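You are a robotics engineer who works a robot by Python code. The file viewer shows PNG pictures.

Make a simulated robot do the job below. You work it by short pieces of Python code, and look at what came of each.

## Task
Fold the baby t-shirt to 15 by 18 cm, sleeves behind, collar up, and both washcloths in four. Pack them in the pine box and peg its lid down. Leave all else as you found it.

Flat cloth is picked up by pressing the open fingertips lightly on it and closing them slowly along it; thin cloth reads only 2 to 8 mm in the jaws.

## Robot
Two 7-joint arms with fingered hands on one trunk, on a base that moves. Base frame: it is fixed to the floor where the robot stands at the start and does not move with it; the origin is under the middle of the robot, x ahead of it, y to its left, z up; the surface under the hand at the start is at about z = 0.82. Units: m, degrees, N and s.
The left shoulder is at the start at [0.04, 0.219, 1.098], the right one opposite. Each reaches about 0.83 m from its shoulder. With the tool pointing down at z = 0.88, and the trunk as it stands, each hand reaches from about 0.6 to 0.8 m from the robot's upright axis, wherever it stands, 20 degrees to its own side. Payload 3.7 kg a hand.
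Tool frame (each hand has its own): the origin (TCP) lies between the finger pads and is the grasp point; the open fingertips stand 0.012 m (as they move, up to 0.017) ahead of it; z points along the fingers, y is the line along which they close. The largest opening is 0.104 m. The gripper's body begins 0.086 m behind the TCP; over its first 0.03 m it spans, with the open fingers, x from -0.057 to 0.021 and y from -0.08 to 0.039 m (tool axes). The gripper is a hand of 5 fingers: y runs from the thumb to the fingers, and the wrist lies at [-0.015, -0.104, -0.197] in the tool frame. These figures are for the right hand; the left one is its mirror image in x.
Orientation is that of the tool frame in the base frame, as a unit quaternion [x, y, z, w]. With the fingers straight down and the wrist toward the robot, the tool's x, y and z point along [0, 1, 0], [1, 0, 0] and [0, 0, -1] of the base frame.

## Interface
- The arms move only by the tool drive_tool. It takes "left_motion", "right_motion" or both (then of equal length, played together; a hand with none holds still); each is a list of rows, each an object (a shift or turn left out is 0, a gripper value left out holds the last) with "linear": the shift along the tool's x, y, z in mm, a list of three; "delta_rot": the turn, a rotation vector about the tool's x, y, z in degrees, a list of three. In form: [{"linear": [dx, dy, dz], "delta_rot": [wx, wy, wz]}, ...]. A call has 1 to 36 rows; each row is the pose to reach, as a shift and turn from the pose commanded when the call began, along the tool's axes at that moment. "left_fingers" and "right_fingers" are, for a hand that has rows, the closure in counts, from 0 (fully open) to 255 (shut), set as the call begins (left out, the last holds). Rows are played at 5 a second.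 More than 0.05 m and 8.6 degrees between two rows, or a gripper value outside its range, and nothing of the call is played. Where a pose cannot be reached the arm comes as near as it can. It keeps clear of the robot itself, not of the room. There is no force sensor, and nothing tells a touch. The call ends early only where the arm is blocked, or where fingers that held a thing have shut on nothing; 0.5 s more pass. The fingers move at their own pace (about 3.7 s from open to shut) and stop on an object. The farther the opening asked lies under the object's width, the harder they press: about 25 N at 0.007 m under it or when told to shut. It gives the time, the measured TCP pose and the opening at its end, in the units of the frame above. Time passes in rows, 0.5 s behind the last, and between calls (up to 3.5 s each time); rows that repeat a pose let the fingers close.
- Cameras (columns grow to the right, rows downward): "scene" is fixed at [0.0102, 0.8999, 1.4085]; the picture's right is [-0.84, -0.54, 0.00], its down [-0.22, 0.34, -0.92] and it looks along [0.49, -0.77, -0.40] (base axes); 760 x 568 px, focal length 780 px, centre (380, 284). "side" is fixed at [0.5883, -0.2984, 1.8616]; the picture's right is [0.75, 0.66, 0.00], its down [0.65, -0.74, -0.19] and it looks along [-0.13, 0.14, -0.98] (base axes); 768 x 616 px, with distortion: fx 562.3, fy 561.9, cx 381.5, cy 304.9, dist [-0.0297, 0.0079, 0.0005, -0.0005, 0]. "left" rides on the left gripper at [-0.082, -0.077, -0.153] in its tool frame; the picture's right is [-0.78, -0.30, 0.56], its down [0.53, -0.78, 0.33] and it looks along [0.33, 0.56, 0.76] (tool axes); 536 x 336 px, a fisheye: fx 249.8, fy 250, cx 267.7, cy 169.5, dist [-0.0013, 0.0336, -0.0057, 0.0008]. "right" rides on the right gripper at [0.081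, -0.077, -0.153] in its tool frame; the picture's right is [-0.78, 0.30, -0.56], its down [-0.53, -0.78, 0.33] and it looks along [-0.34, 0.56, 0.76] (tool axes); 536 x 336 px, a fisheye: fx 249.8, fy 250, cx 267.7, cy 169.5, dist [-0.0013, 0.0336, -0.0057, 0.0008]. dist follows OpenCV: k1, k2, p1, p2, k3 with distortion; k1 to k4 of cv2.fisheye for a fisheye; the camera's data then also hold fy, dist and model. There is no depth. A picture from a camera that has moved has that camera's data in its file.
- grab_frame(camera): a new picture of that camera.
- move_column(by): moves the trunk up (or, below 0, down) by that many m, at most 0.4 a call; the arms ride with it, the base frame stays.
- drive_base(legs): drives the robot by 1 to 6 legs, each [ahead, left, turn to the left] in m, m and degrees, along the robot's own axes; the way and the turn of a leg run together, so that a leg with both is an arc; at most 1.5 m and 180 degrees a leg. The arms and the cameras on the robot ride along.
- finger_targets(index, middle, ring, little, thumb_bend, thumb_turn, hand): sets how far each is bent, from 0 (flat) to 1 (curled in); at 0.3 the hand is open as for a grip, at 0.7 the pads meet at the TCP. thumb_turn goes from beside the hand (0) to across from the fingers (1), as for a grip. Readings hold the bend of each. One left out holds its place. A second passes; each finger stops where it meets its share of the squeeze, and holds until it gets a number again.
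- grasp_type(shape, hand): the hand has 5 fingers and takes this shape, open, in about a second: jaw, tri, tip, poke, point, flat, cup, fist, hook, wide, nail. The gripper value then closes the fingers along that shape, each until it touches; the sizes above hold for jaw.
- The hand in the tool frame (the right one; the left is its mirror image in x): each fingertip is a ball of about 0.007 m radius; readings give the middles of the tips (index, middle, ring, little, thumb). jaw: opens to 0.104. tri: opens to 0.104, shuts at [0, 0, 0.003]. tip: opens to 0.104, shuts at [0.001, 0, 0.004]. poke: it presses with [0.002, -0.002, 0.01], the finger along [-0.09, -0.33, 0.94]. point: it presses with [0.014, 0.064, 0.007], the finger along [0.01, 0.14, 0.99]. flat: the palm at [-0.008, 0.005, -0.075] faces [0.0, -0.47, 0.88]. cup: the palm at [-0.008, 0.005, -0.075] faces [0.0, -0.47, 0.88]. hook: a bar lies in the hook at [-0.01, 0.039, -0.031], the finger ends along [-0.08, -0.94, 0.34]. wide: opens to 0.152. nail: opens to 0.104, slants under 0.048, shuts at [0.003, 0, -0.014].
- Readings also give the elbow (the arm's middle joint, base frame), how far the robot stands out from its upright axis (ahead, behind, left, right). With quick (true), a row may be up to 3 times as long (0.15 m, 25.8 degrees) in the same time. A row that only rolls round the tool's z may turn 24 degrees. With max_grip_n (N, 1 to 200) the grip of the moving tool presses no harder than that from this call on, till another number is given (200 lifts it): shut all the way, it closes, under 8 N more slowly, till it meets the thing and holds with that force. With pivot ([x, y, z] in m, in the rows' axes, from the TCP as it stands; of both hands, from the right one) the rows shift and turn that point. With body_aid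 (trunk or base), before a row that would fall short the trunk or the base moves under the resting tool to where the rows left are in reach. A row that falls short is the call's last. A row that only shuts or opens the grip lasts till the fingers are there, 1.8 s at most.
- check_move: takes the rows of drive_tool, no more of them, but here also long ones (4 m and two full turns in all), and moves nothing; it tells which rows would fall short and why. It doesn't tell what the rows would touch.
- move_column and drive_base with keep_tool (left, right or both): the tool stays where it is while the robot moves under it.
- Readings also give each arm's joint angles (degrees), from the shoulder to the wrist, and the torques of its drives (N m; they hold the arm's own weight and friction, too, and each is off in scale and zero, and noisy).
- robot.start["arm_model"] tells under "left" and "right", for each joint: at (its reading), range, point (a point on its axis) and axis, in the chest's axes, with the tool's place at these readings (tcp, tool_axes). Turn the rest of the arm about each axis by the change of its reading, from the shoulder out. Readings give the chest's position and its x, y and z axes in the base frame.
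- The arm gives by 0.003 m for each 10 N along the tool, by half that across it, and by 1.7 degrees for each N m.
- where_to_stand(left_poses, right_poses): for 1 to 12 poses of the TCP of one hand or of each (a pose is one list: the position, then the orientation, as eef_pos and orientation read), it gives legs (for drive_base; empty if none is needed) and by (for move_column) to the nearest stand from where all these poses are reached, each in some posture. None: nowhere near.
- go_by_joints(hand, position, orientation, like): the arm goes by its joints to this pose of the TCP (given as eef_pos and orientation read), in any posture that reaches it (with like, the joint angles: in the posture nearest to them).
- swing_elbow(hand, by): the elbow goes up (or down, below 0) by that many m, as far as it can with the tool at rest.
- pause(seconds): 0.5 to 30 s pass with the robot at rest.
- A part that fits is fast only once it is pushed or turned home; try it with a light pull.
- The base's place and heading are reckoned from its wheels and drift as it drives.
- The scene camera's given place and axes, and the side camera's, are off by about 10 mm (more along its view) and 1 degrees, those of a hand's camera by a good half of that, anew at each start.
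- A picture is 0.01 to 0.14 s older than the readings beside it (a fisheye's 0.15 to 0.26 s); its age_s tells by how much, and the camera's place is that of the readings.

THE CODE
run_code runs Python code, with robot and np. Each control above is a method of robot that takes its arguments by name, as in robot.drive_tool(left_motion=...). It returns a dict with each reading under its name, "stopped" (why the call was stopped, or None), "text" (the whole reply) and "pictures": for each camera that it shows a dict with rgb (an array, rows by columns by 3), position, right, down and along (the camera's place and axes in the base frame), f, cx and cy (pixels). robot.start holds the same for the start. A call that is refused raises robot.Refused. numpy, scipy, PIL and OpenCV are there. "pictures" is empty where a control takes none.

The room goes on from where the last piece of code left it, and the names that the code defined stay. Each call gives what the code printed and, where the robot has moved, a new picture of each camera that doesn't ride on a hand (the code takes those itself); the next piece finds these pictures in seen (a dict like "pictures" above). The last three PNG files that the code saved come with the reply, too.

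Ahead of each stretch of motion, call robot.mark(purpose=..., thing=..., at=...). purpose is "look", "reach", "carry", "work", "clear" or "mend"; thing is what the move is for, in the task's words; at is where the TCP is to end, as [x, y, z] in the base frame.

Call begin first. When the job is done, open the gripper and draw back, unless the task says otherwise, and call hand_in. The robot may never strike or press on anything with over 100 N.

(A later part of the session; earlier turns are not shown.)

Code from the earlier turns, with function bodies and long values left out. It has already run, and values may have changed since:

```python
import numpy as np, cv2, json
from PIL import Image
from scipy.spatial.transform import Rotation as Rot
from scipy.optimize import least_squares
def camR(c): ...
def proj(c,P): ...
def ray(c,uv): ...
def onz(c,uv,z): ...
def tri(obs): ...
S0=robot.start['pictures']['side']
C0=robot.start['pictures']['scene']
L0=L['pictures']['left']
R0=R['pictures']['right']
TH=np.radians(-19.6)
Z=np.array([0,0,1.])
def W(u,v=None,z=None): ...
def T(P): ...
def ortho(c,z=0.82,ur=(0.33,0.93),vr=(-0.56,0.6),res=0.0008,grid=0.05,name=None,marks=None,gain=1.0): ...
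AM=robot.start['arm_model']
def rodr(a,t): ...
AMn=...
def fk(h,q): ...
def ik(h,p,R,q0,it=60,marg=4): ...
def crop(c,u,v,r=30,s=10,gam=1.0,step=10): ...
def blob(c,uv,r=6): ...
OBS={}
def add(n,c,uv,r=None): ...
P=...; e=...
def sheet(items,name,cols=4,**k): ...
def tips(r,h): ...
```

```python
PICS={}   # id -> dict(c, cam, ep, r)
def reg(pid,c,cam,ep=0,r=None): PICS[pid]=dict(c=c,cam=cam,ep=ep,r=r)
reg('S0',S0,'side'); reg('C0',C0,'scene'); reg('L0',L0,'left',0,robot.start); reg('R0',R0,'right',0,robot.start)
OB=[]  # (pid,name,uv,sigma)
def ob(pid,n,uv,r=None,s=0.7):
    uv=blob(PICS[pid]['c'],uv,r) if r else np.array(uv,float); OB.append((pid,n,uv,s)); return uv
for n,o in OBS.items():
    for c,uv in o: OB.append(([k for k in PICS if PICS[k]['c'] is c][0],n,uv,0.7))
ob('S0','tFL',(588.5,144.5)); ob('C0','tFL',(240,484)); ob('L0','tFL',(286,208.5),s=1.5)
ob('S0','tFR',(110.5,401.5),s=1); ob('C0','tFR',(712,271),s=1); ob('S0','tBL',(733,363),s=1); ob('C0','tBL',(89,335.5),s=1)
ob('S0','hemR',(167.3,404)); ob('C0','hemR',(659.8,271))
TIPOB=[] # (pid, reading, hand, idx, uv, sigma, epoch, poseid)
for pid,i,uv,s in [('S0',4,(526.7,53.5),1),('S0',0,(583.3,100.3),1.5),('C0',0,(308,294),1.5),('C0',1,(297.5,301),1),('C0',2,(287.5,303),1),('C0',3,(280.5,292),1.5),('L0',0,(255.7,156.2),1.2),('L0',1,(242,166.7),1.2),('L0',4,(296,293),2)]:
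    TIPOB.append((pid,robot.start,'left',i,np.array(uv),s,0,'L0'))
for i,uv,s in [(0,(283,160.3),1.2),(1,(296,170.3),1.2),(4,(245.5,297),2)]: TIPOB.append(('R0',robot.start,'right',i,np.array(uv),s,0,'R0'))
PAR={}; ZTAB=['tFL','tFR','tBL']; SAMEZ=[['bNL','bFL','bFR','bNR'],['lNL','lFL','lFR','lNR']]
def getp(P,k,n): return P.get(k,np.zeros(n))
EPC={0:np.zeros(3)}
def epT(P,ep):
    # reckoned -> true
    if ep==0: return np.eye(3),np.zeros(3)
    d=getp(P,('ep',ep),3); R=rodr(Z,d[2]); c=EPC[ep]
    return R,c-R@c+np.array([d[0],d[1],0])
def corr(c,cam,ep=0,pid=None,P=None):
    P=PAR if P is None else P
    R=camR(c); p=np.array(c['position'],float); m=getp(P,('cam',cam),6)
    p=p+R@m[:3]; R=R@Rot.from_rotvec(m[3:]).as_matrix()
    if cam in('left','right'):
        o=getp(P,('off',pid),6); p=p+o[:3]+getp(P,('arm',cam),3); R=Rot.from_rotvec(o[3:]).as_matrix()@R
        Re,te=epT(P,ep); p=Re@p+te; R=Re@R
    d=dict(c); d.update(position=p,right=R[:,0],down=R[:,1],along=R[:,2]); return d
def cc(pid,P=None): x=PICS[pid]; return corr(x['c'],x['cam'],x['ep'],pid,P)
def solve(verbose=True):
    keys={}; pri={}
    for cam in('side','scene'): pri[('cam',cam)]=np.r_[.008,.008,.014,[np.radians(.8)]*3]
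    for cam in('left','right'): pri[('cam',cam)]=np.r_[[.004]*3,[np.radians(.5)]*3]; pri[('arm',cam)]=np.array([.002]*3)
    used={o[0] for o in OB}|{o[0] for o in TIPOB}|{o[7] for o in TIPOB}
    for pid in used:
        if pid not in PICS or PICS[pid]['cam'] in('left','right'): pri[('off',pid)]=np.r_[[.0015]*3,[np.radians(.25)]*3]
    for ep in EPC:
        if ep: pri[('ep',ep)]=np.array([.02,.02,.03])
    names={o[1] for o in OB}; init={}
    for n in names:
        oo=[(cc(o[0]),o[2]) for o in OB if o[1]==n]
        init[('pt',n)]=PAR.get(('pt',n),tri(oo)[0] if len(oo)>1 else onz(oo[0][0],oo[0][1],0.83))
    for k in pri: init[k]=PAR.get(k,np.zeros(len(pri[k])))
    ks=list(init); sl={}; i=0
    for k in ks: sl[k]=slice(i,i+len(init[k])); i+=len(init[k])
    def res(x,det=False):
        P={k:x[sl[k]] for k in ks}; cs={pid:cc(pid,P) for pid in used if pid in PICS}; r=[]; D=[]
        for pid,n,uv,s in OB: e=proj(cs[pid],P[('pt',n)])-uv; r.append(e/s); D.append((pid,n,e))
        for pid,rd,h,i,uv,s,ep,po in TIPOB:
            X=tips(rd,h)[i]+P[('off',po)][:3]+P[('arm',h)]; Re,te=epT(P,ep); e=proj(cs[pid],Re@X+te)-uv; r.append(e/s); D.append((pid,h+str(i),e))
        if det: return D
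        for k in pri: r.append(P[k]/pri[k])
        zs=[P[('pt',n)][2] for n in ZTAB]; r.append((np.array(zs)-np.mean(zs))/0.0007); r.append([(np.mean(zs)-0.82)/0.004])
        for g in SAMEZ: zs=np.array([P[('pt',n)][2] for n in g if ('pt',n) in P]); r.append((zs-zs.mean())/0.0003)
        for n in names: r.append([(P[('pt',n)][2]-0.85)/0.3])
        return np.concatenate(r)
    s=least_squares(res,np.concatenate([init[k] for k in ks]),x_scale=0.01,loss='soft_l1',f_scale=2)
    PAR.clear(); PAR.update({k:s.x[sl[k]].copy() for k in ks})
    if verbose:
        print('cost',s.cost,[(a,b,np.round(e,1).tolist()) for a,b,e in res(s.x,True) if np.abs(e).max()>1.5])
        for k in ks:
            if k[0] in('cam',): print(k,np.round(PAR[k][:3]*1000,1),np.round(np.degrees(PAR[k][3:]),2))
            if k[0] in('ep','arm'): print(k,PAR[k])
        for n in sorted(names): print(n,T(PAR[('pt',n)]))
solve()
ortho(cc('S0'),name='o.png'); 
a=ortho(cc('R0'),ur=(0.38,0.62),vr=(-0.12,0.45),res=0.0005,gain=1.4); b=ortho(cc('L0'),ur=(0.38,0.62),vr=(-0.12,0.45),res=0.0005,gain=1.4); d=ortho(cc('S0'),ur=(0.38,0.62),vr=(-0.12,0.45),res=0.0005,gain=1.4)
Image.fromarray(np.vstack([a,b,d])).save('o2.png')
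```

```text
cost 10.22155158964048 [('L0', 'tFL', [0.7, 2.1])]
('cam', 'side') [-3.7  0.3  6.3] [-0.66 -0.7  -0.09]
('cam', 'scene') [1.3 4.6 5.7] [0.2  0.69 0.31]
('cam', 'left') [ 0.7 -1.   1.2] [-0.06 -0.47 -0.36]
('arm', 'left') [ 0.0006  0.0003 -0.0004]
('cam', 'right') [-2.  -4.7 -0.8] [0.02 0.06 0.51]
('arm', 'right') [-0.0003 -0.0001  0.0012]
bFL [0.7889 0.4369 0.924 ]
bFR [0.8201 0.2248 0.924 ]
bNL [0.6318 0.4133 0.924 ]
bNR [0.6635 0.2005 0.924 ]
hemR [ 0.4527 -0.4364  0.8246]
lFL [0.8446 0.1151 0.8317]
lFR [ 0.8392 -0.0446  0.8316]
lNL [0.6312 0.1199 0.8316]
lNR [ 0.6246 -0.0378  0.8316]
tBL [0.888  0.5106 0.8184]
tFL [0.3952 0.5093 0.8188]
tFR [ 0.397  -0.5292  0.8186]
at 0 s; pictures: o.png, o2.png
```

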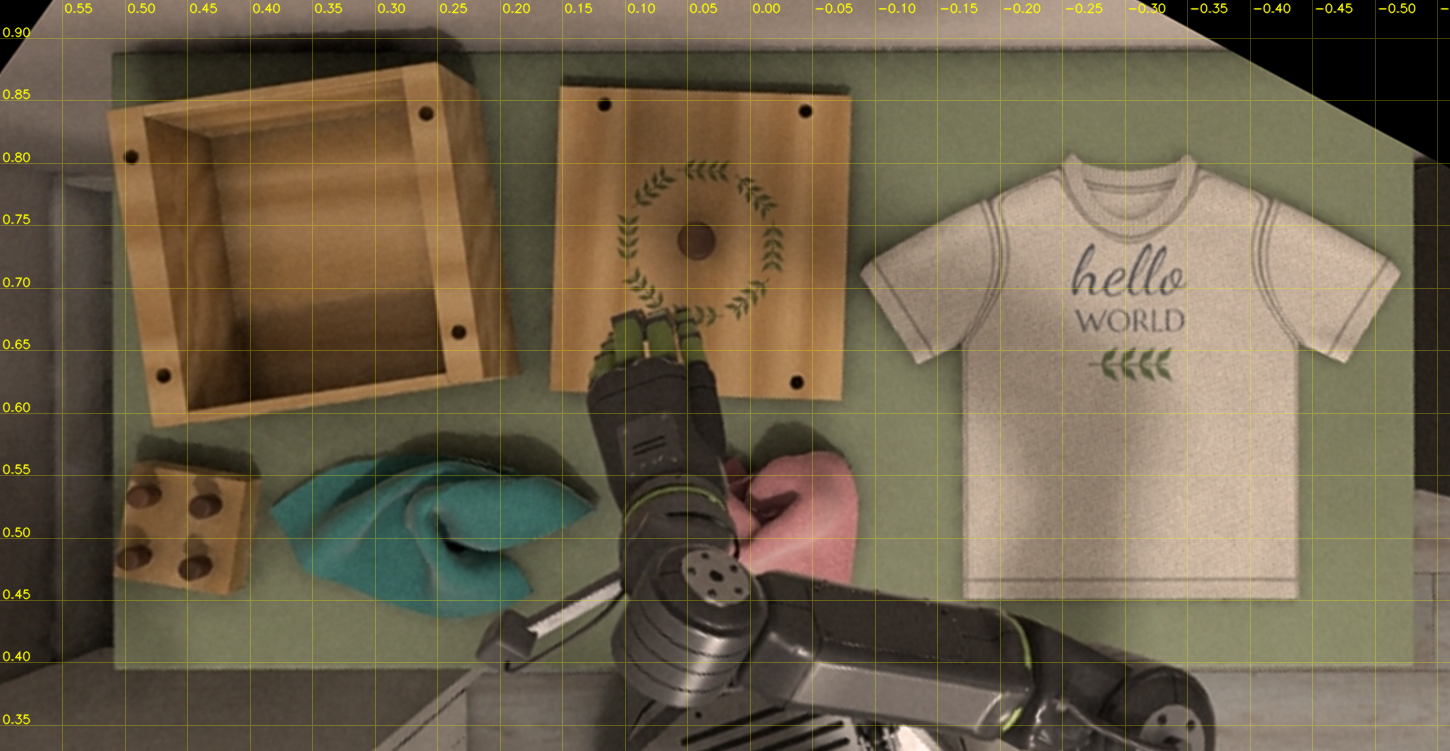

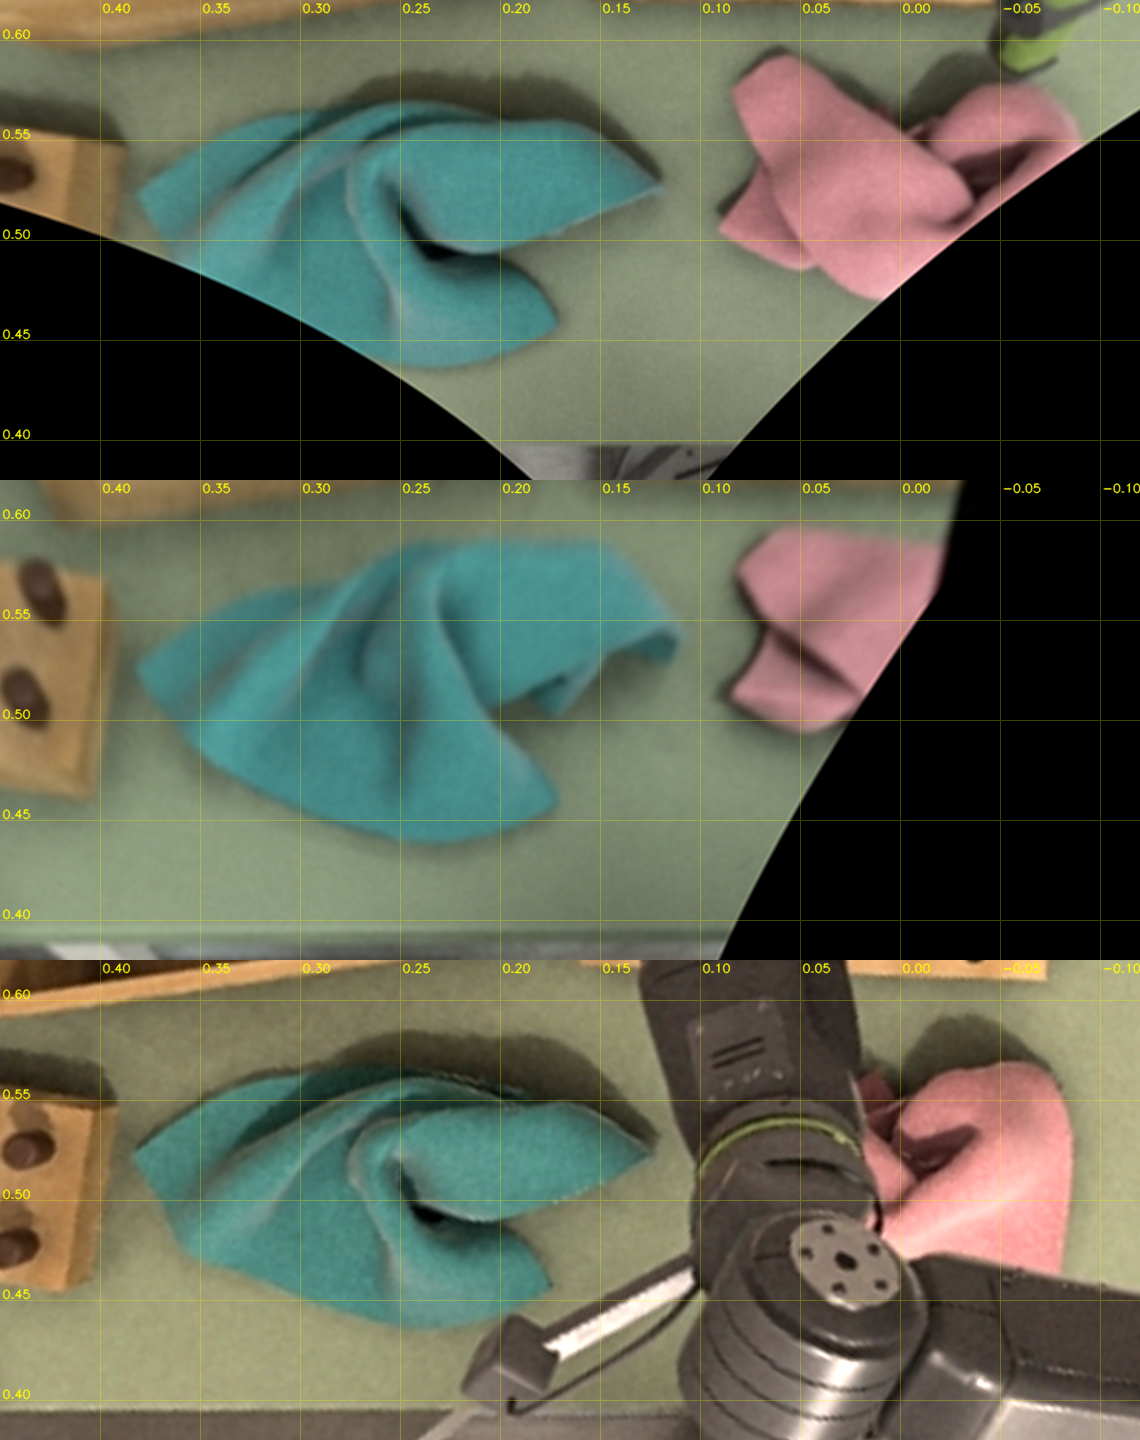

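```python
ortho(cc('S0'),ur=(0.42,0.84),vr=(-0.54,-0.07),res=0.0004,name='o.png',z=0.823,grid=0.05)
Image.fromarray(C0['rgb']).crop((460,215,680,325)).resize((1540,770),Image.BICUBIC).save('c.png')
def Rt(yaw=0,tilt=0,roll=0):
    # yaw: direction of tool +y (thumb->fingers) from table +u, to the left; tilt>0: fingers point toward +y side
    y=W(np.cos(np.radians(yaw)),np.sin(np.radians(yaw)),0); z=-Z; x=np.cross(y,z)
    return np.stack([x,y,z],1)@Rot.from_euler('x',-tilt,degrees=True).as_matrix()@Rot.from_euler('y',roll,degrees=True).as_matrix()
def Rchest(yaw,tilt=0):
    y=np.array([np.cos(np.radians(yaw)),np.sin(np.radians(yaw)),0]); z=-Z; x=np.cross(y,z)
    return np.stack([x,y,z],1)@Rot.from_euler('x',-tilt,degrees=True).as_matrix()
for ch in (1.098,1.22):
  for z in (0.83,1.15):
    print('chest',ch,'z',z)
    for yaw in (-30,0,45,90,120):
        s=''
        for x in (0.3,0.35,0.4,0.5,0.6,0.65,0.7,0.75):
            t=''
            for y in (0.1,0,-0.1,-0.2):
                q,e=ik('right',np.array([x,y,z-ch]),Rchest(yaw),AMn['right']['at']); t+='#' if e<1e-3 else '.'
            s+=' %.2f:%s'%(x,t)
        print('  yaw',yaw,s)
```

```text
chest 1.098 z 0.83
  yaw -30  0.30:.#.. 0.35:###. 0.40:#### 0.50:#### 0.60:.### 0.65:.### 0.70:..## 0.75:....
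  yaw 0  0.30:##.. 0.35:##.. 0.40:#### 0.50:#### 0.60:#### 0.65:#### 0.70:.### 0.75:....
  yaw 45  0.30:##.. 0.35:#### 0.40:#### 0.50:###. 0.60:#... 0.65:.... 0.70:.... 0.75:....
  yaw 90  0.30:#... 0.35:.... 0.40:.... 0.50:.... 0.60:.... 0.65:.... 0.70:.... 0.75:....
  yaw 120  0.30:.... 0.35:.... 0.40:.... 0.50:.... 0.60:.... 0.65:.... 0.70:.... 0.75:....
chest 1.098 z 1.15
  yaw -30  0.30:#### 0.35:#### 0.40:#### 0.50:#### 0.60:.### 0.65:..## 0.70:.... 0.75:....
  yaw 0  0.30:#### 0.35:#### 0.40:#### 0.50:#### 0.60:#### 0.65:.### 0.70:.... 0.75:....
  yaw 45  0.30:#### 0.35:#### 0.40:#### 0.50:##.. 0.60:.... 0.65:.... 0.70:.... 0.75:....
  yaw 90  0.30:.... 0.35:.... 0.40:.... 0.50:.... 0.60:.... 0.65:.... 0.70:.... 0.75:....
  yaw 120  0.30:.... 0.35:.... 0.40:.... 0.50:.... 0.60:.... 0.65:.... 0.70:.... 0.75:....
chest 1.22 z 0.83
  yaw -30  0.30:.##. 0.35:#### 0.40:#### 0.50:#### 0.60:.### 0.65:.### 0.70:...# 0.75:....
  yaw 0  0.30:##.. 0.35:##.. 0.40:###. 0.50:#### 0.60:#### 0.65:.### 0.70:..## 0.75:....
  yaw 45  0.30:#.## 0.35:#### 0.40:#### 0.50:###. 0.60:.... 0.65:.... 0.70:.... 0.75:....
  yaw 90  0.30:##.. 0.35:#... 0.40:.... 0.50:.... 0.60:.... 0.65:.... 0.70:.... 0.75:....
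  yaw 120  0.30:.... 0.35:.... 0.40:.... 0.50:.... 0.60:.... 0.65:.... 0.70:.... 0.75:....
chest 1.22 z 1.15
  yaw -30  0.30:###. 0.35:#### 0.40:#### 0.50:#### 0.60:.### 0.65:.### 0.70:..## 0.75:....
  yaw 0  0.30:##.. 0.35:###. 0.40:#### 0.50:#### 0.60:#### 0.65:.### 0.70:.### 0.75:....
  yaw 45  0.30:##.. 0.35:#### 0.40:#### 0.50:###. 0.60:.... 0.65:.... 0.70:.... 0.75:....
  yaw 90  0.30:.... 0.35:.... 0.40:.... 0.50:.... 0.60:.... 0.65:.... 0.70:.... 0.75:....
  yaw 120  0.30:.... 0.35:.... 0.40:.... 0.50:.... 0.60:.... 0.65:.... 0.70:.... 0.75:....
at 0 s; pictures: o.png, c.png
```

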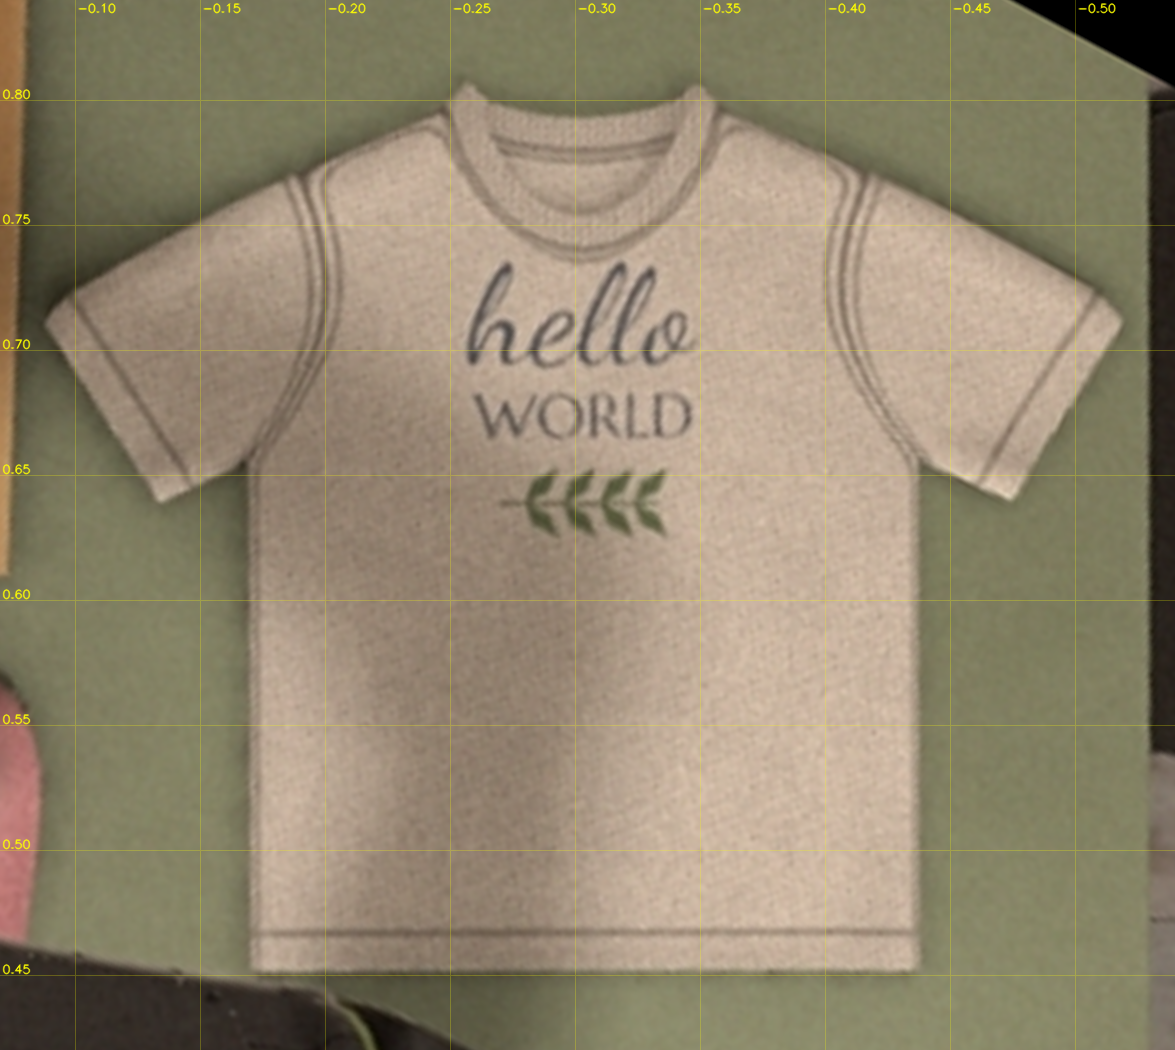

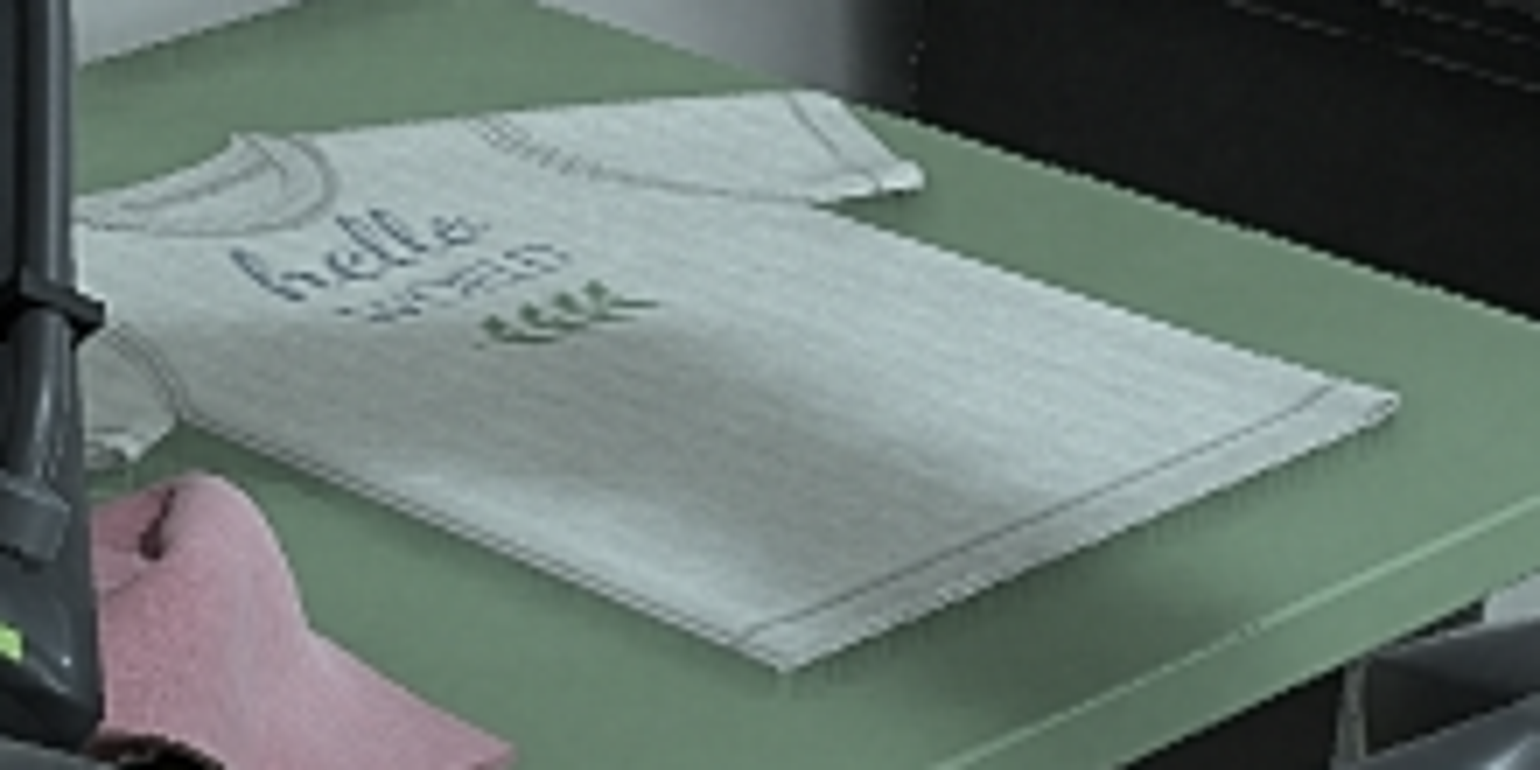

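```python
qRf=np.array([82.1,32.9,-59.7,91.1,53.8,-92.6,47.2]); print(fk('right',qRf)[:2])
for h,q0,sg in (('left',AMn['left']['at'],-1),('right',qRf,1)):
 for ch in (1.098,1.22):
  for z in (0.83,):
    print(h,'chest',ch,'z',z)
    for yaw in (-90,-60,-30,0,45,90,120):
        s=''
        for x in (0.3,0.35,0.4,0.5,0.6,0.65,0.7):
            t=''
            for y in (0.1,0,-0.1,-0.2):
                q,e=ik(h,np.array([x,y*sg,z-ch]),Rchest(yaw*sg),q0); t+='#' if e<1e-3 else '.'
            s+=' %.2f:%s'%(x,t)
        q,e=ik(h,np.array([0.5,-0.1*sg,z-ch]),Rchest(yaw*sg),q0)
        print('  yaw in',yaw,s,np.round(q))
```

```text
(array([ 0.584 , -0.1589, -0.0983]), array([[-0.0002,  1.    , -0.0047],
       [ 1.    ,  0.0001, -0.0043],
       [-0.0043, -0.0047, -1.    ]]))
left chest 1.098 z 0.83
  yaw in -90  0.30:.... 0.35:.... 0.40:.... 0.50:.### 0.60:..## 0.65:.... 0.70:.... [  95.    8. -112.   76.   86. -105.  157.]
  yaw in -60  0.30:.... 0.35:...# 0.40:.### 0.50:.### 0.60:.### 0.65:..## 0.70:...# [  91.   16. -104.   93.   65. -103.  136.]
  yaw in -30  0.30:##.. 0.35:###. 0.40:#### 0.50:#### 0.60:.### 0.65:.### 0.70:..## [ 79.  27. -91. 105.  44. -99. 107.]
  yaw in 0  0.30:##.. 0.35:##.. 0.40:#### 0.50:#### 0.60:#### 0.65:#### 0.70:.### [ 68.  36. -77. 111.  38. -84.  72.]
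  yaw in 45  0.30:##.. 0.35:#### 0.40:#### 0.50:#### 0.60:#### 0.65:#### 0.70:..## [ 61.  41. -65. 104.  63. -63.  12.]
  yaw in 90  0.30:#### 0.35:#### 0.40:#### 0.50:#### 0.60:.### 0.65:.... 0.70:.... [ 64.  34. -62.  83.  95. -75. -50.]
  yaw in 120  0.30:#### 0.35:#### 0.40:#### 0.50:#### 0.60:.... 0.65:.... 0.70:.... [ 71.  26. -68.  66. 106. -90. -82.]
left chest 1.22 z 0.83
  yaw in -90  0.30:.... 0.35:.... 0.40:...# 0.50:.### 0.60:...# 0.65:.... 0.70:.... [  66.    7.  -89.   65.   51. -111.  149.]
  yaw in -60  0.30:.... 0.35:###. 0.40:#### 0.50:.### 0.60:..## 0.65:...# 0.70:.... [  60.   15.  -84.   82.   31. -107.  125.]
  yaw in -30  0.30:...# 0.35:##.# 0.40:#### 0.50:#### 0.60:.### 0.65:.### 0.70:...# [ 53.  24. -79.  95.  20. -94.  98.]
  yaw in 0  0.30:#### 0.35:#### 0.40:#### 0.50:#### 0.60:#### 0.65:.### 0.70:..## [ 49.  32. -73. 101.  21. -74.  69.]
  yaw in 45  0.30:#### 0.35:#### 0.40:#### 0.50:#### 0.60:#### 0.65:.### 0.70:.... [ 49.  38. -68.  94.  54. -50.   8.]
  yaw in 90  0.30:#### 0.35:#### 0.40:#### 0.50:#### 0.60:..#. 0.65:.... 0.70:.... [ 53.  30. -63.  73.  91. -66. -62.]
  yaw in 120  0.30:#### 0.35:#### 0.40:#### 0.50:#### 0.60:.... 0.65:.... 0.70:.... [ 60.  20. -67.  54.  98. -84. -95.]
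right chest 1.098 z 0.83
  yaw in -90  0.30:.... 0.35:.... 0.40:.... 0.50:.### 0.60:..## 0.65:.... 0.70:.... [  94.    8. -111.   76.   85. -106.  156.]
  yaw in -60  0.30:.... 0.35:...# 0.40:.### 0.50:.### 0.60:.### 0.65:..## 0.70:...# [  90.   16. -103.   92.   64. -104.  136.]
  yaw in -30  0.30:##.. 0.35:###. 0.40:#### 0.50:#### 0.60:.### 0.65:.### 0.70:..## [ 79.  27. -90. 105.  44. -99. 107.]
  yaw in 0  0.30:##.. 0.35:##.. 0.40:#### 0.50:#### 0.60:#### 0.65:#### 0.70:.### [ 69.  36. -78. 111.  38. -84.  73.]
  yaw in 45  0.30:##.. 0.35:#### 0.40:#### 0.50:#### 0.60:#### 0.65:#### 0.70:..## [ 62.  42. -66. 104.  63. -63.  13.]
  yaw in 90  0.30:#### 0.35:#### 0.40:#### 0.50:#### 0.60:.### 0.65:.... 0.70:.... [ 65.  35. -63.  83.  96. -74. -50.]
  yaw in 120  0.30:#### 0.35:#### 0.40:#### 0.50:#### 0.60:.... 0.65:.... 0.70:.... [ 71.  26. -69.  66. 106. -90. -82.]
right chest 1.22 z 0.83
  yaw in -90  0.30:.... 0.35:.... 0.40:...# 0.50:.### 0.60:...# 0.65:.... 0.70:.... [  66.    6.  -89.   65.   51. -111.  149.]
  yaw in -60  0.30:.... 0.35:###. 0.40:#### 0.50:.### 0.60:..## 0.65:...# 0.70:.... [  59.   14.  -83.   82.   30. -107.  124.]
  yaw in -30  0.30:...# 0.35:##.# 0.40:#### 0.50:#### 0.60:.### 0.65:.### 0.70:...# [ 54.  23. -80.  95.  21. -94.  99.]
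  yaw in 0  0.30:#### 0.35:#### 0.40:#### 0.50:#### 0.60:#### 0.65:.### 0.70:..## [ 50.  32. -75. 101.  22. -74.  70.]
  yaw in 45  0.30:#### 0.35:#### 0.40:#### 0.50:#### 0.60:#### 0.65:.### 0.70:.... [ 50.  38. -70.  94.  54. -49.   9.]
  yaw in 90  0.30:#### 0.35:#### 0.40:#### 0.50:#### 0.60:..#. 0.65:.... 0.70:.... [ 54.  30. -65.  73.  92. -65. -62.]
  yaw in 120  0.30:#### 0.35:#### 0.40:#### 0.50:#### 0.60:.... 0.65:.... 0.70:.... [ 61.  20. -68.  53.  99. -84. -95.]
at 0 s; pictures: none, as the robot has not moved
```

```python
Sc=cc('S0'); Cc=cc('C0')
# table legs
for uv in [(634,500),(652,500),(259,505),(285,505),(140,450),(166,450)]:
    d=T(ray(Cc,uv)[0]); p=T(Cc['position']); print(uv,[np.round(p+d*(u-p[0])/d[0],3) for u in ((0.43,0.47) if uv[0]>200 else (0.82,0.86))])
def margin(h,q): r=AMn[h]['rng']; return np.min(np.minimum(q-r[:,0],r[:,1]-q))
vc=-0.302
plan=[('flipG',('right',0.738,vc-.12,.832,5,0),('left',0.738,vc+.12,.832,-5,0)),
('flipTop',('right',0.79,vc-.12,1.17,5,20),('left',0.79,vc+.12,1.17,-5,20)),
('flipEnd',('right',0.49,vc-.12,.84,5,0),('left',0.49,vc+.12,.84,-5,0)),
('rG',('right',0.78,vc-.118,.832,65,0),('left',0.555,vc-.185,.832,-65,0)),
('rE',('right',0.78,vc-.03,.84,65,0),('left',0.555,vc+.035,.84,-65,0)),
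('halfG',('right',0.47,vc-.055,.832,35,0),('left',0.47,vc+.055,.832,-35,0)),
('halfE',('right',0.79,vc-.055,.85,35,0),('left',0.79,vc+.055,.85,-35,0))]
for ub in (0.13,0.17):
  for ch in (1.1,1.16,1.22):
    print(ub,ch)
    for nm,*hs in plan:
        s=nm
        for h,u,v,z,yaw,tilt in hs:
            q,e=ik(h,np.array([u-ub,v-vc,z-ch]),Rchest(yaw,tilt),qRf if h=='right' else AMn['left']['at'])
            el=fk(h,q)[2][3]+[ub,vc,ch]
            s+='  %s e%.3f m%.0f q4 %.0f el%s'%(h[0],e,margin(h,q),q[3],np.round(el,2))
        print('   ',s)
```

```text
(634, 500) [array([ 0.43 , -0.437,  0.293]), array([ 0.47 , -0.508,  0.231])]
(652, 500) [array([ 0.43 , -0.514,  0.254]), array([ 0.47, -0.59,  0.19])]
(259, 505) [array([0.43 , 0.468, 0.745]), array([0.47 , 0.447, 0.708])]
(285, 505) [array([0.43 , 0.43 , 0.725]), array([0.47 , 0.407, 0.688])]
(140, 450) [array([0.82 , 0.478, 0.616]), array([0.86 , 0.465, 0.588])]
(166, 450) [array([0.82 , 0.434, 0.596]), array([0.86 , 0.419, 0.567])]
0.13 1.1
    flipG  r e0.000 m44 q4 84 el[ 0.44 -0.66  1.  ]  l e0.000 m44 q4 84 el[0.44 0.05 1.  ]
    flipTop  r e0.000 m37 q4 73 el[ 0.46 -0.64  1.17]  l e0.000 m37 q4 74 el[0.46 0.03 1.16]
    flipEnd  r e0.010 m4 q4 140 el[ 0.39 -0.74  1.03]  l e0.010 m4 q4 140 el[0.39 0.14 1.03]
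    rG  r e0.000 m39 q4 41 el[ 0.47 -0.6   1.02]  l e0.000 m24 q4 86 el[ 0.47 -0.1   1.  ]
    rE  r e0.000 m30 q4 37 el[ 0.48 -0.54  1.03]  l e0.000 m31 q4 113 el[0.4  0.1  0.98]
    halfG  r e0.000 m5 q4 139 el[ 0.39 -0.72  0.98]  l e0.000 m5 q4 139 el[0.39 0.11 0.98]
    halfE  r e0.000 m38 q4 57 el[ 0.47 -0.59  1.02]  l e0.000 m38 q4 57 el[ 0.47 -0.02  1.02]
0.13 1.16
    flipG  r e0.000 m50 q4 81 el[ 0.43 -0.65  1.03]  l e0.000 m49 q4 81 el[0.42 0.05 1.03]
    flipTop  r e0.000 m39 q4 81 el[ 0.46 -0.65  1.19]  l e0.000 m39 q4 81 el[0.46 0.05 1.19]
    flipEnd  r e0.000 m7 q4 137 el[ 0.35 -0.74  1.02]  l e0.000 m7 q4 137 el[0.35 0.13 1.01]
    rG  r e0.000 m31 q4 33 el[ 0.46 -0.58  1.06]  l e0.000 m23 q4 82 el[ 0.45 -0.1   1.02]
    rE  r e0.000 m26 q4 29 el[ 0.47 -0.52  1.07]  l e0.000 m35 q4 109 el[0.39 0.09 1.01]
    halfG  r e0.000 m10 q4 134 el[ 0.36 -0.72  1.  ]  l e0.000 m10 q4 134 el[0.35 0.11 0.99]
    halfE  r e0.000 m37 q4 53 el[ 0.46 -0.58  1.05]  l e0.000 m37 q4 53 el[ 0.46 -0.03  1.05]
0.13 1.22
    flipG  r e0.000 m48 q4 74 el[ 0.42 -0.64  1.06]  l e0.000 m48 q4 74 el[0.41 0.03 1.06]
    flipTop  r e0.000 m42 q4 86 el[ 0.45 -0.66  1.21]  l e0.000 m42 q4 86 el[0.45 0.06 1.21]
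    flipEnd  r e0.000 m14 q4 130 el[ 0.32 -0.73  1.04]  l e0.000 m14 q4 130 el[0.32 0.13 1.03]
    rG  r e0.001 m6 q4 8 el[ 0.47 -0.52  1.12]  l e0.000 m22 q4 76 el[ 0.43 -0.11  1.05]
    rE  r e0.004 m4 q4 6 el[ 0.47 -0.47  1.13]  l e0.000 m41 q4 103 el[0.37 0.09 1.05]
    halfG  r e0.000 m17 q4 127 el[ 0.33 -0.72  1.03]  l e0.000 m17 q4 127 el[0.32 0.11 1.02]
    halfE  r e0.000 m34 q4 45 el[ 0.45 -0.56  1.09]  l e0.000 m34 q4 45 el[ 0.45 -0.04  1.09]
0.17 1.1
    flipG  r e0.000 m41 q4 96 el[ 0.46 -0.68  1.  ]  l e0.000 m40 q4 96 el[0.46 0.08 1.  ]
    flipTop  r e0.000 m33 q4 85 el[ 0.48 -0.66  1.17]  l e0.000 m33 q4 85 el[0.48 0.06 1.17]
    flipEnd  r e0.064 m4 q4 140 el[ 0.43 -0.74  1.03]  l e0.064 m4 q4 140 el[0.43 0.14 1.03]
    rG  r e0.000 m48 q4 61 el[ 0.48 -0.64  1.  ]  l e0.000 m24 q4 95 el[ 0.51 -0.1   0.99]
    rE  r e0.000 m39 q4 58 el[ 0.5  -0.59  1.01]  l e0.000 m22 q4 122 el[0.43 0.11 0.98]
    halfG  r e0.044 m4 q4 140 el[ 0.43 -0.72  0.99]  l e0.044 m4 q4 140 el[0.43 0.12 0.99]
    halfE  r e0.000 m45 q4 72 el[ 0.5  -0.62  1.01]  l e0.000 m45 q4 72 el[0.49 0.02 1.01]
0.17 1.16
    flipG  r e0.000 m46 q4 92 el[ 0.45 -0.68  1.03]  l e0.000 m46 q4 92 el[0.45 0.07 1.02]
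    flipTop  r e0.000 m36 q4 92 el[ 0.48 -0.68  1.19]  l e0.000 m35 q4 92 el[0.48 0.07 1.19]
    flipEnd  r e0.025 m4 q4 140 el[ 0.38 -0.74  1.01]  l e0.026 m4 q4 140 el[0.38 0.13 1.01]
    rG  r e0.000 m47 q4 56 el[ 0.48 -0.63  1.04]  l e0.000 m24 q4 91 el[ 0.49 -0.1   1.01]
    rE  r e0.000 m37 q4 54 el[ 0.5  -0.58  1.04]  l e0.000 m26 q4 118 el[0.41 0.1  1.01]
    halfG  r e0.003 m4 q4 140 el[ 0.39 -0.72  0.99]  l e0.004 m4 q4 140 el[0.38 0.12 0.98]
    halfE  r e0.000 m44 q4 69 el[ 0.49 -0.62  1.04]  l e0.000 m44 q4 69 el[0.49 0.01 1.04]
0.17 1.22
    flipG  r e0.000 m52 q4 86 el[ 0.44 -0.66  1.06]  l e0.000 m52 q4 86 el[0.44 0.06 1.05]
    flipTop  r e0.000 m38 q4 97 el[ 0.48 -0.68  1.21]  l e0.000 m38 q4 97 el[0.48 0.08 1.21]
    flipEnd  r e0.000 m8 q4 136 el[ 0.35 -0.74  1.03]  l e0.000 m8 q4 136 el[0.34 0.13 1.03]
    rG  r e0.000 m43 q4 48 el[ 0.47 -0.61  1.08]  l e0.000 m24 q4 85 el[ 0.47 -0.1   1.04]
    rE  r e0.000 m34 q4 45 el[ 0.49 -0.56  1.08]  l e0.000 m32 q4 112 el[0.4  0.1  1.04]
    halfG  r e0.000 m11 q4 133 el[ 0.35 -0.72  1.02]  l e0.000 m11 q4 133 el[0.35 0.11 1.01]
    halfE  r e0.000 m41 q4 63 el[ 0.48 -0.6   1.08]  l e0.000 m41 q4 63 el[ 0.48 -0.    1.07]
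at 0 s; pictures: none, as the robot has not moved
```

```python
ST={'r':robot.start,'ep':0}; CMD={}
def sync(r,hands=('left','right')):
    for h in hands: CMD[h]=(np.array(r[h+'_eef_pos'],float),Rot.from_quat(r[h+'_orientation']).as_matrix())
def upd(r): ST['r']=r; return r
def r2t(p,R=None,h=None):
    Re,te=epT(PAR,ST['ep']); P=Re@(p+(PAR[('arm',h)] if h else 0))+te
    return P if R is None else (P,Re@R)
def t2r(P,R,h):
    Re,te=epT(PAR,ST['ep']); return Re.T@(P-te)-PAR[('arm',h)],Re.T@R
def cur(h):
    P,R=r2t(*CMD[h],h); return T(P),R
def meas(h,r=None):
    r=r or ST['r']; return T(r2t(np.array(r[h+'_eef_pos']),None,h))
def show(r=None):
    r=r or ST['r']
    print('t',r['t'],'stopped',r['stopped'],'chest',r['chest position'],'base',r['robot x, y, heading'])
    for h in('left','right'):
        print(h,'at',meas(h,r),'cmd',cur(h)[0],'gap',r[h+'_finger_gap'],'q',np.round(r[h+'_joint angles']).tolist(),'tau',list(r[h+'_joint torques']))
robot.mark(purpose='reach',thing='baby t-shirt',at=W(0.738,-0.422,0.835).tolist())
r=upd(robot.move_column(by=0.10)); sync(r); show()
q,e=ik('right',np.array([0.56,-0.12,1.05-1.198]),Rchest(5),qRf); print(q,e)
try:
    r=upd(robot.go_by_joints(hand='right',position=[0.56,-0.12,1.05],orientation=Rot.from_matrix(Rchest(5)).as_quat().tolist(),like=q.tolist())); sync(r); show()
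except robot.Refused as ex: print('refused',ex)
```

```text
t 1.8 stopped None chest [0.0032, 0.0008, 1.1967] base [-0.0004, -0.0002, 0.3]
left at [0.3235 0.3994 1.1448] cmd [0.3235 0.3994 1.1448] gap 0.1035 q [80.0, 62.0, -46.0, 122.0, 74.0, -101.0, 50.0] tau [10.01, -0.39, 6.65, -1.21, -0.56, 0.37, 0.12]
right at [0.6075 0.0489 1.0976] cmd [0.6075 0.0489 1.0976] gap 0.1037 q [82.0, 33.0, -60.0, 91.0, -126.0, 93.0, -133.0] tau [17.08, -0.61, 5.0, -0.15, -0.22, -0.54, -0.1]
[ 85.0924  35.3209 -74.5068  98.458   57.1597 -82.3058  55.8388] 2.0547164767249176e-05
t 8.1 stopped None chest [0.0028, 0.0008, 1.1976] base [-0.0004, -0.0002, 0.3]
left at [0.3237 0.3993 1.1455] cmd [0.3237 0.3993 1.1455] gap 0.1035 q [80.0, 62.0, -46.0, 122.0, 73.0, -101.0, 50.0] tau [9.49, 0.45, 6.5, -0.81, -0.63, 0.49, 0.17]
right at [0.5671 0.0742 1.051 ] cmd [0.5671 0.0742 1.051 ] gap 0.1037 q [84.0, 36.0, -72.0, 100.0, 56.0, -84.0, 56.0] tau [15.68, 0.25, 5.34, -0.17, -0.41, 0.31, -0.04]
at 8 s; pictures: scene, side
```

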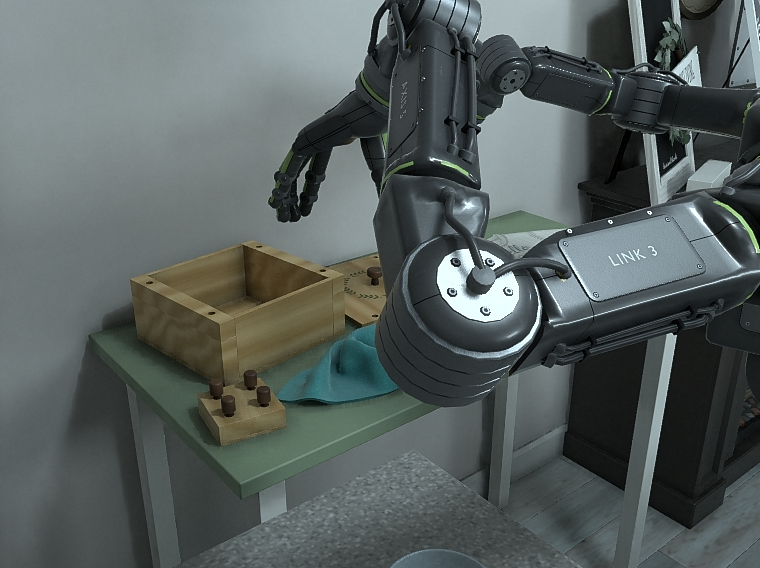

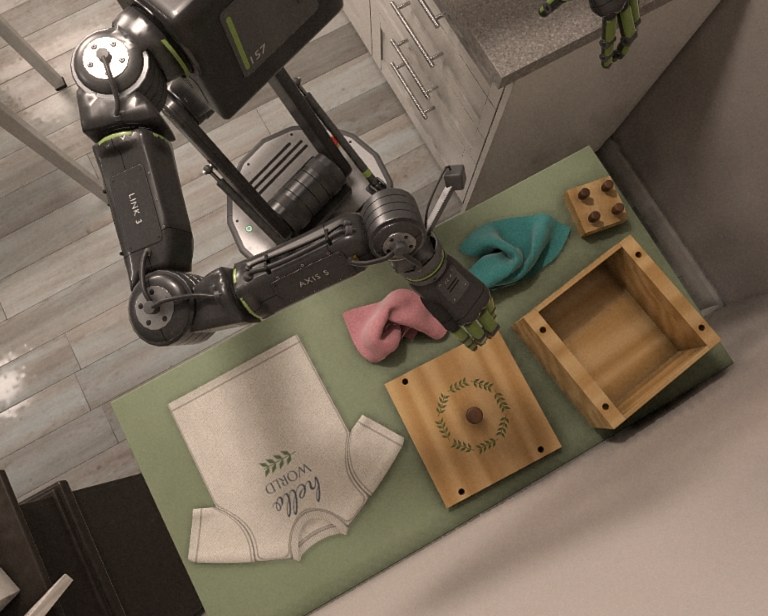

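```python
from scipy.spatial.transform import Slerp, RotationSpline
from scipy.interpolate import PchipInterpolator, CubicSpline
def snap(cam,pid):
    g=robot.grab_frame(camera=cam); c=g['pictures'][cam]; reg(pid,c,cam,ST['ep'],ST['r']); return c
def cnt(gap): return int(np.clip(round(255*(1-gap/0.104)),0,255))
def plan(wps,step=0.03,rstep=6.0,n=None,ease=True):
    """wps: {hand:[(uvz,R),...]} equal count; returns dense true poses per hand"""
    hs=list(wps); full={h:[cur(h)]+[(np.array(p,float),R) for p,R in wps[h]] for h in hs}; m=len(full[hs[0]])
    d=[max(max(np.linalg.norm(full[h][i+1][0]-full[h][i][0])/step,np.degrees(Rot.from_matrix(full[h][i][1].T@full[h][i+1][1]).magnitude())/rstep) for h in hs)+1e-3 for i in range(m-1)]
    s=np.r_[0,np.cumsum(d)]
    if n is None: n=max(1,int(np.ceil(s[-1]*1.05+(2 if ease and s[-1]>1.5 else 0))))
    v=np.ones(n)
    if ease and n>=5: v[0]=v[-1]=0.35; v[1]=v[-2]=0.75
    t=np.cumsum(v)/v.sum()*s[-1]; t[-1]=s[-1]; out={}
    for h in hs:
        P=PchipInterpolator(s,np.array([p for p,R in full[h]]))(t)
        R0=full[h][0][1]; Rs=Slerp(s,Rot.from_matrix([R for p,R in full[h]]))(t).as_matrix()
        out[h]=list(zip(P,Rs))
    return out
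def rows_of(h,poses):
    p0,R0=CMD[h]; rows=[]
    for P,R in poses:
        p,Rr=t2r(W(P),R,h)
        rows.append(dict(linear=(1000*R0.T@(p-p0)).round(2).tolist(),delta_rot=np.degrees(Rot.from_matrix(R0.T@Rr).as_rotvec()).round(3).tolist()))
    return rows
def check(dense):
    n=len(next(iter(dense.values()))); idx=np.unique(np.linspace(0,n-1,min(n,36)).round().astype(int))
    return robot.check_move(**{h+'_motion':rows_of(h,[dense[h][i] for i in idx]) for h in dense})['text']
def play(dense,fing=None,**kw):
    n=len(next(iter(dense.values()))); k=int(np.ceil(n/36)); sz=int(np.ceil(n/k))
    for i in range(0,n,sz):
        a={h+'_motion':rows_of(h,dense[h][i:i+sz]) for h in dense}
        if fing and i==0: a.update({h+'_fingers':c for h,c in fing.items()})
        r=upd(robot.drive_tool(**a,**kw))
        if r['stopped']:
            print('STOPPED',r['stopped']); print(r['text'][:600]); sync(r,list(dense)); return r
        for h in dense: P,R=dense[h][i:i+sz][-1]; CMD[h]=t2r(W(P),R,h)
    return r
def go(wps,fing=None,step=0.03,rstep=6.0,n=None,hold=0,ease=True,**kw):
    d=plan(wps,step,rstep,n,ease)
    for h in d: d[h]+=[d[h][-1]]*hold
    return play(d,fing,**kw)
def basepose():
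    x,y,th=ST['r']['robot x, y, heading']; ax=np.array(ST['r']['chest axes'])[0]
    Re,te=epT(PAR,ST['ep']); a=Re@ax
    return Re@np.array([x,y,0])+te,np.arctan2(a[1],a[0])
def leg_to(u,v,head=0):
    p,th=basepose(); phi=TH+np.radians(head)-th; d=rodr(Z,-th-phi/2)@(W(u,v,0)-p)
    if abs(phi)>1e-3: d=d*(phi/2)/np.sin(phi/2)
    return [float(d[0]),float(d[1]),float(np.degrees(phi))]
def newep():
    old=ST['ep']; Re,te=epT(PAR,old); ep=max(EPC)+1; x,y,_=ST['r']['robot x, y, heading']; c=np.array([x,y,0.]); EPC[ep]=c
    PAR[('ep',ep)]=np.r_[(Re@c+te-c)[:2],np.arctan2(Re[1,0],Re[0,0])]; ST['ep']=ep
snap('right','R1'); snap('left','L1')
robot.mark(purpose='reach',thing='baby t-shirt',at=W(0.738,-0.182,0.835).tolist())
r=go({'left':[(T([0.56,0.12,1.05]),Rchest(-5))]},fing={'left':cnt(0.045)},step=0.035); show(); print(r['left_fingertips'],r['left_bend'])
snap('left','L2')
lg=leg_to(0.15,-0.30); print(lg)
r=upd(robot.drive_base(legs=[lg])); newep(); sync(r); show(); print(T(basepose()[0]),np.degrees(basepose()[1]))
snap('right','R3'); snap('left','L3')
def big(pid,s=2,gam=0.8): 
    im=PICS[pid]['c']['rgb']; return (255*(cv2.resize(im,None,fx=s,fy=s,interpolation=cv2.INTER_CUBIC)/255.)**gam).astype(np.uint8)
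def save(name,*ims,ax=0): Image.fromarray(np.concatenate(ims,ax)).save(name)
save('h1.png',big('L2'),big('R1')); save('h2.png',big('L3'),big('R3'))
```

```text
t 10.9 stopped None chest [0.0038, -0.0001, 1.1979] base [-0.0004, -0.0002, 0.3]
left at [0.4867 0.3002 1.0515] cmd [0.4873 0.3009 1.05  ] gap 0.0435 q [76.0, 33.0, -61.0, 100.0, 50.0, -91.0, 51.0] tau [14.64, -0.75, 7.32, 1.35, -0.56, 0.39, 0.17]
right at [0.5678 0.074  1.0512] cmd [0.5671 0.0742 1.051 ] gap 0.1037 q [84.0, 36.0, -72.0, 100.0, 56.0, -84.0, 56.0] tau [15.96, -0.12, 5.39, -0.31, -0.4, 0.31, -0.03]
[[-0.0062, 0.0296, 0.0043], [0.0108, 0.0289, 0.0041], [0.0265, 0.0302, -0.0002], [0.0433, 0.0315, -0.0119], [0.0001, -0.0302, 0.0025]] [0.53, 0.53, 0.52, 0.53, 0.54, 1.0]
[0.09758356942002126, -0.3224586097533678, -19.6]
t 13.7 stopped None chest [0.0447, -0.3331, 1.1977] base [0.0381, -0.3319, -19.4]
left at [ 0.7081 -0.1753  1.0514] cmd [ 0.7081 -0.1753  1.0514] gap 0.0435 q [76.0, 33.0, -61.0, 100.0, 50.0, -91.0, 51.0] tau [14.78, -0.43, 7.23, 1.49, -0.67, 0.37, 0.18]
right at [ 0.7104 -0.4165  1.0508] cmd [ 0.7104 -0.4165  1.0508] gap 0.1037 q [84.0, 36.0, -72.0, 100.0, 56.0, -84.0, 56.0] tau [15.46, 0.05, 5.41, -0.07, -0.42, 0.32, -0.02]
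[ 0.1472 -0.2999  0.    ] -19.26300626257886
at 14 s; pictures: scene, side, h1.png, h2.png
```

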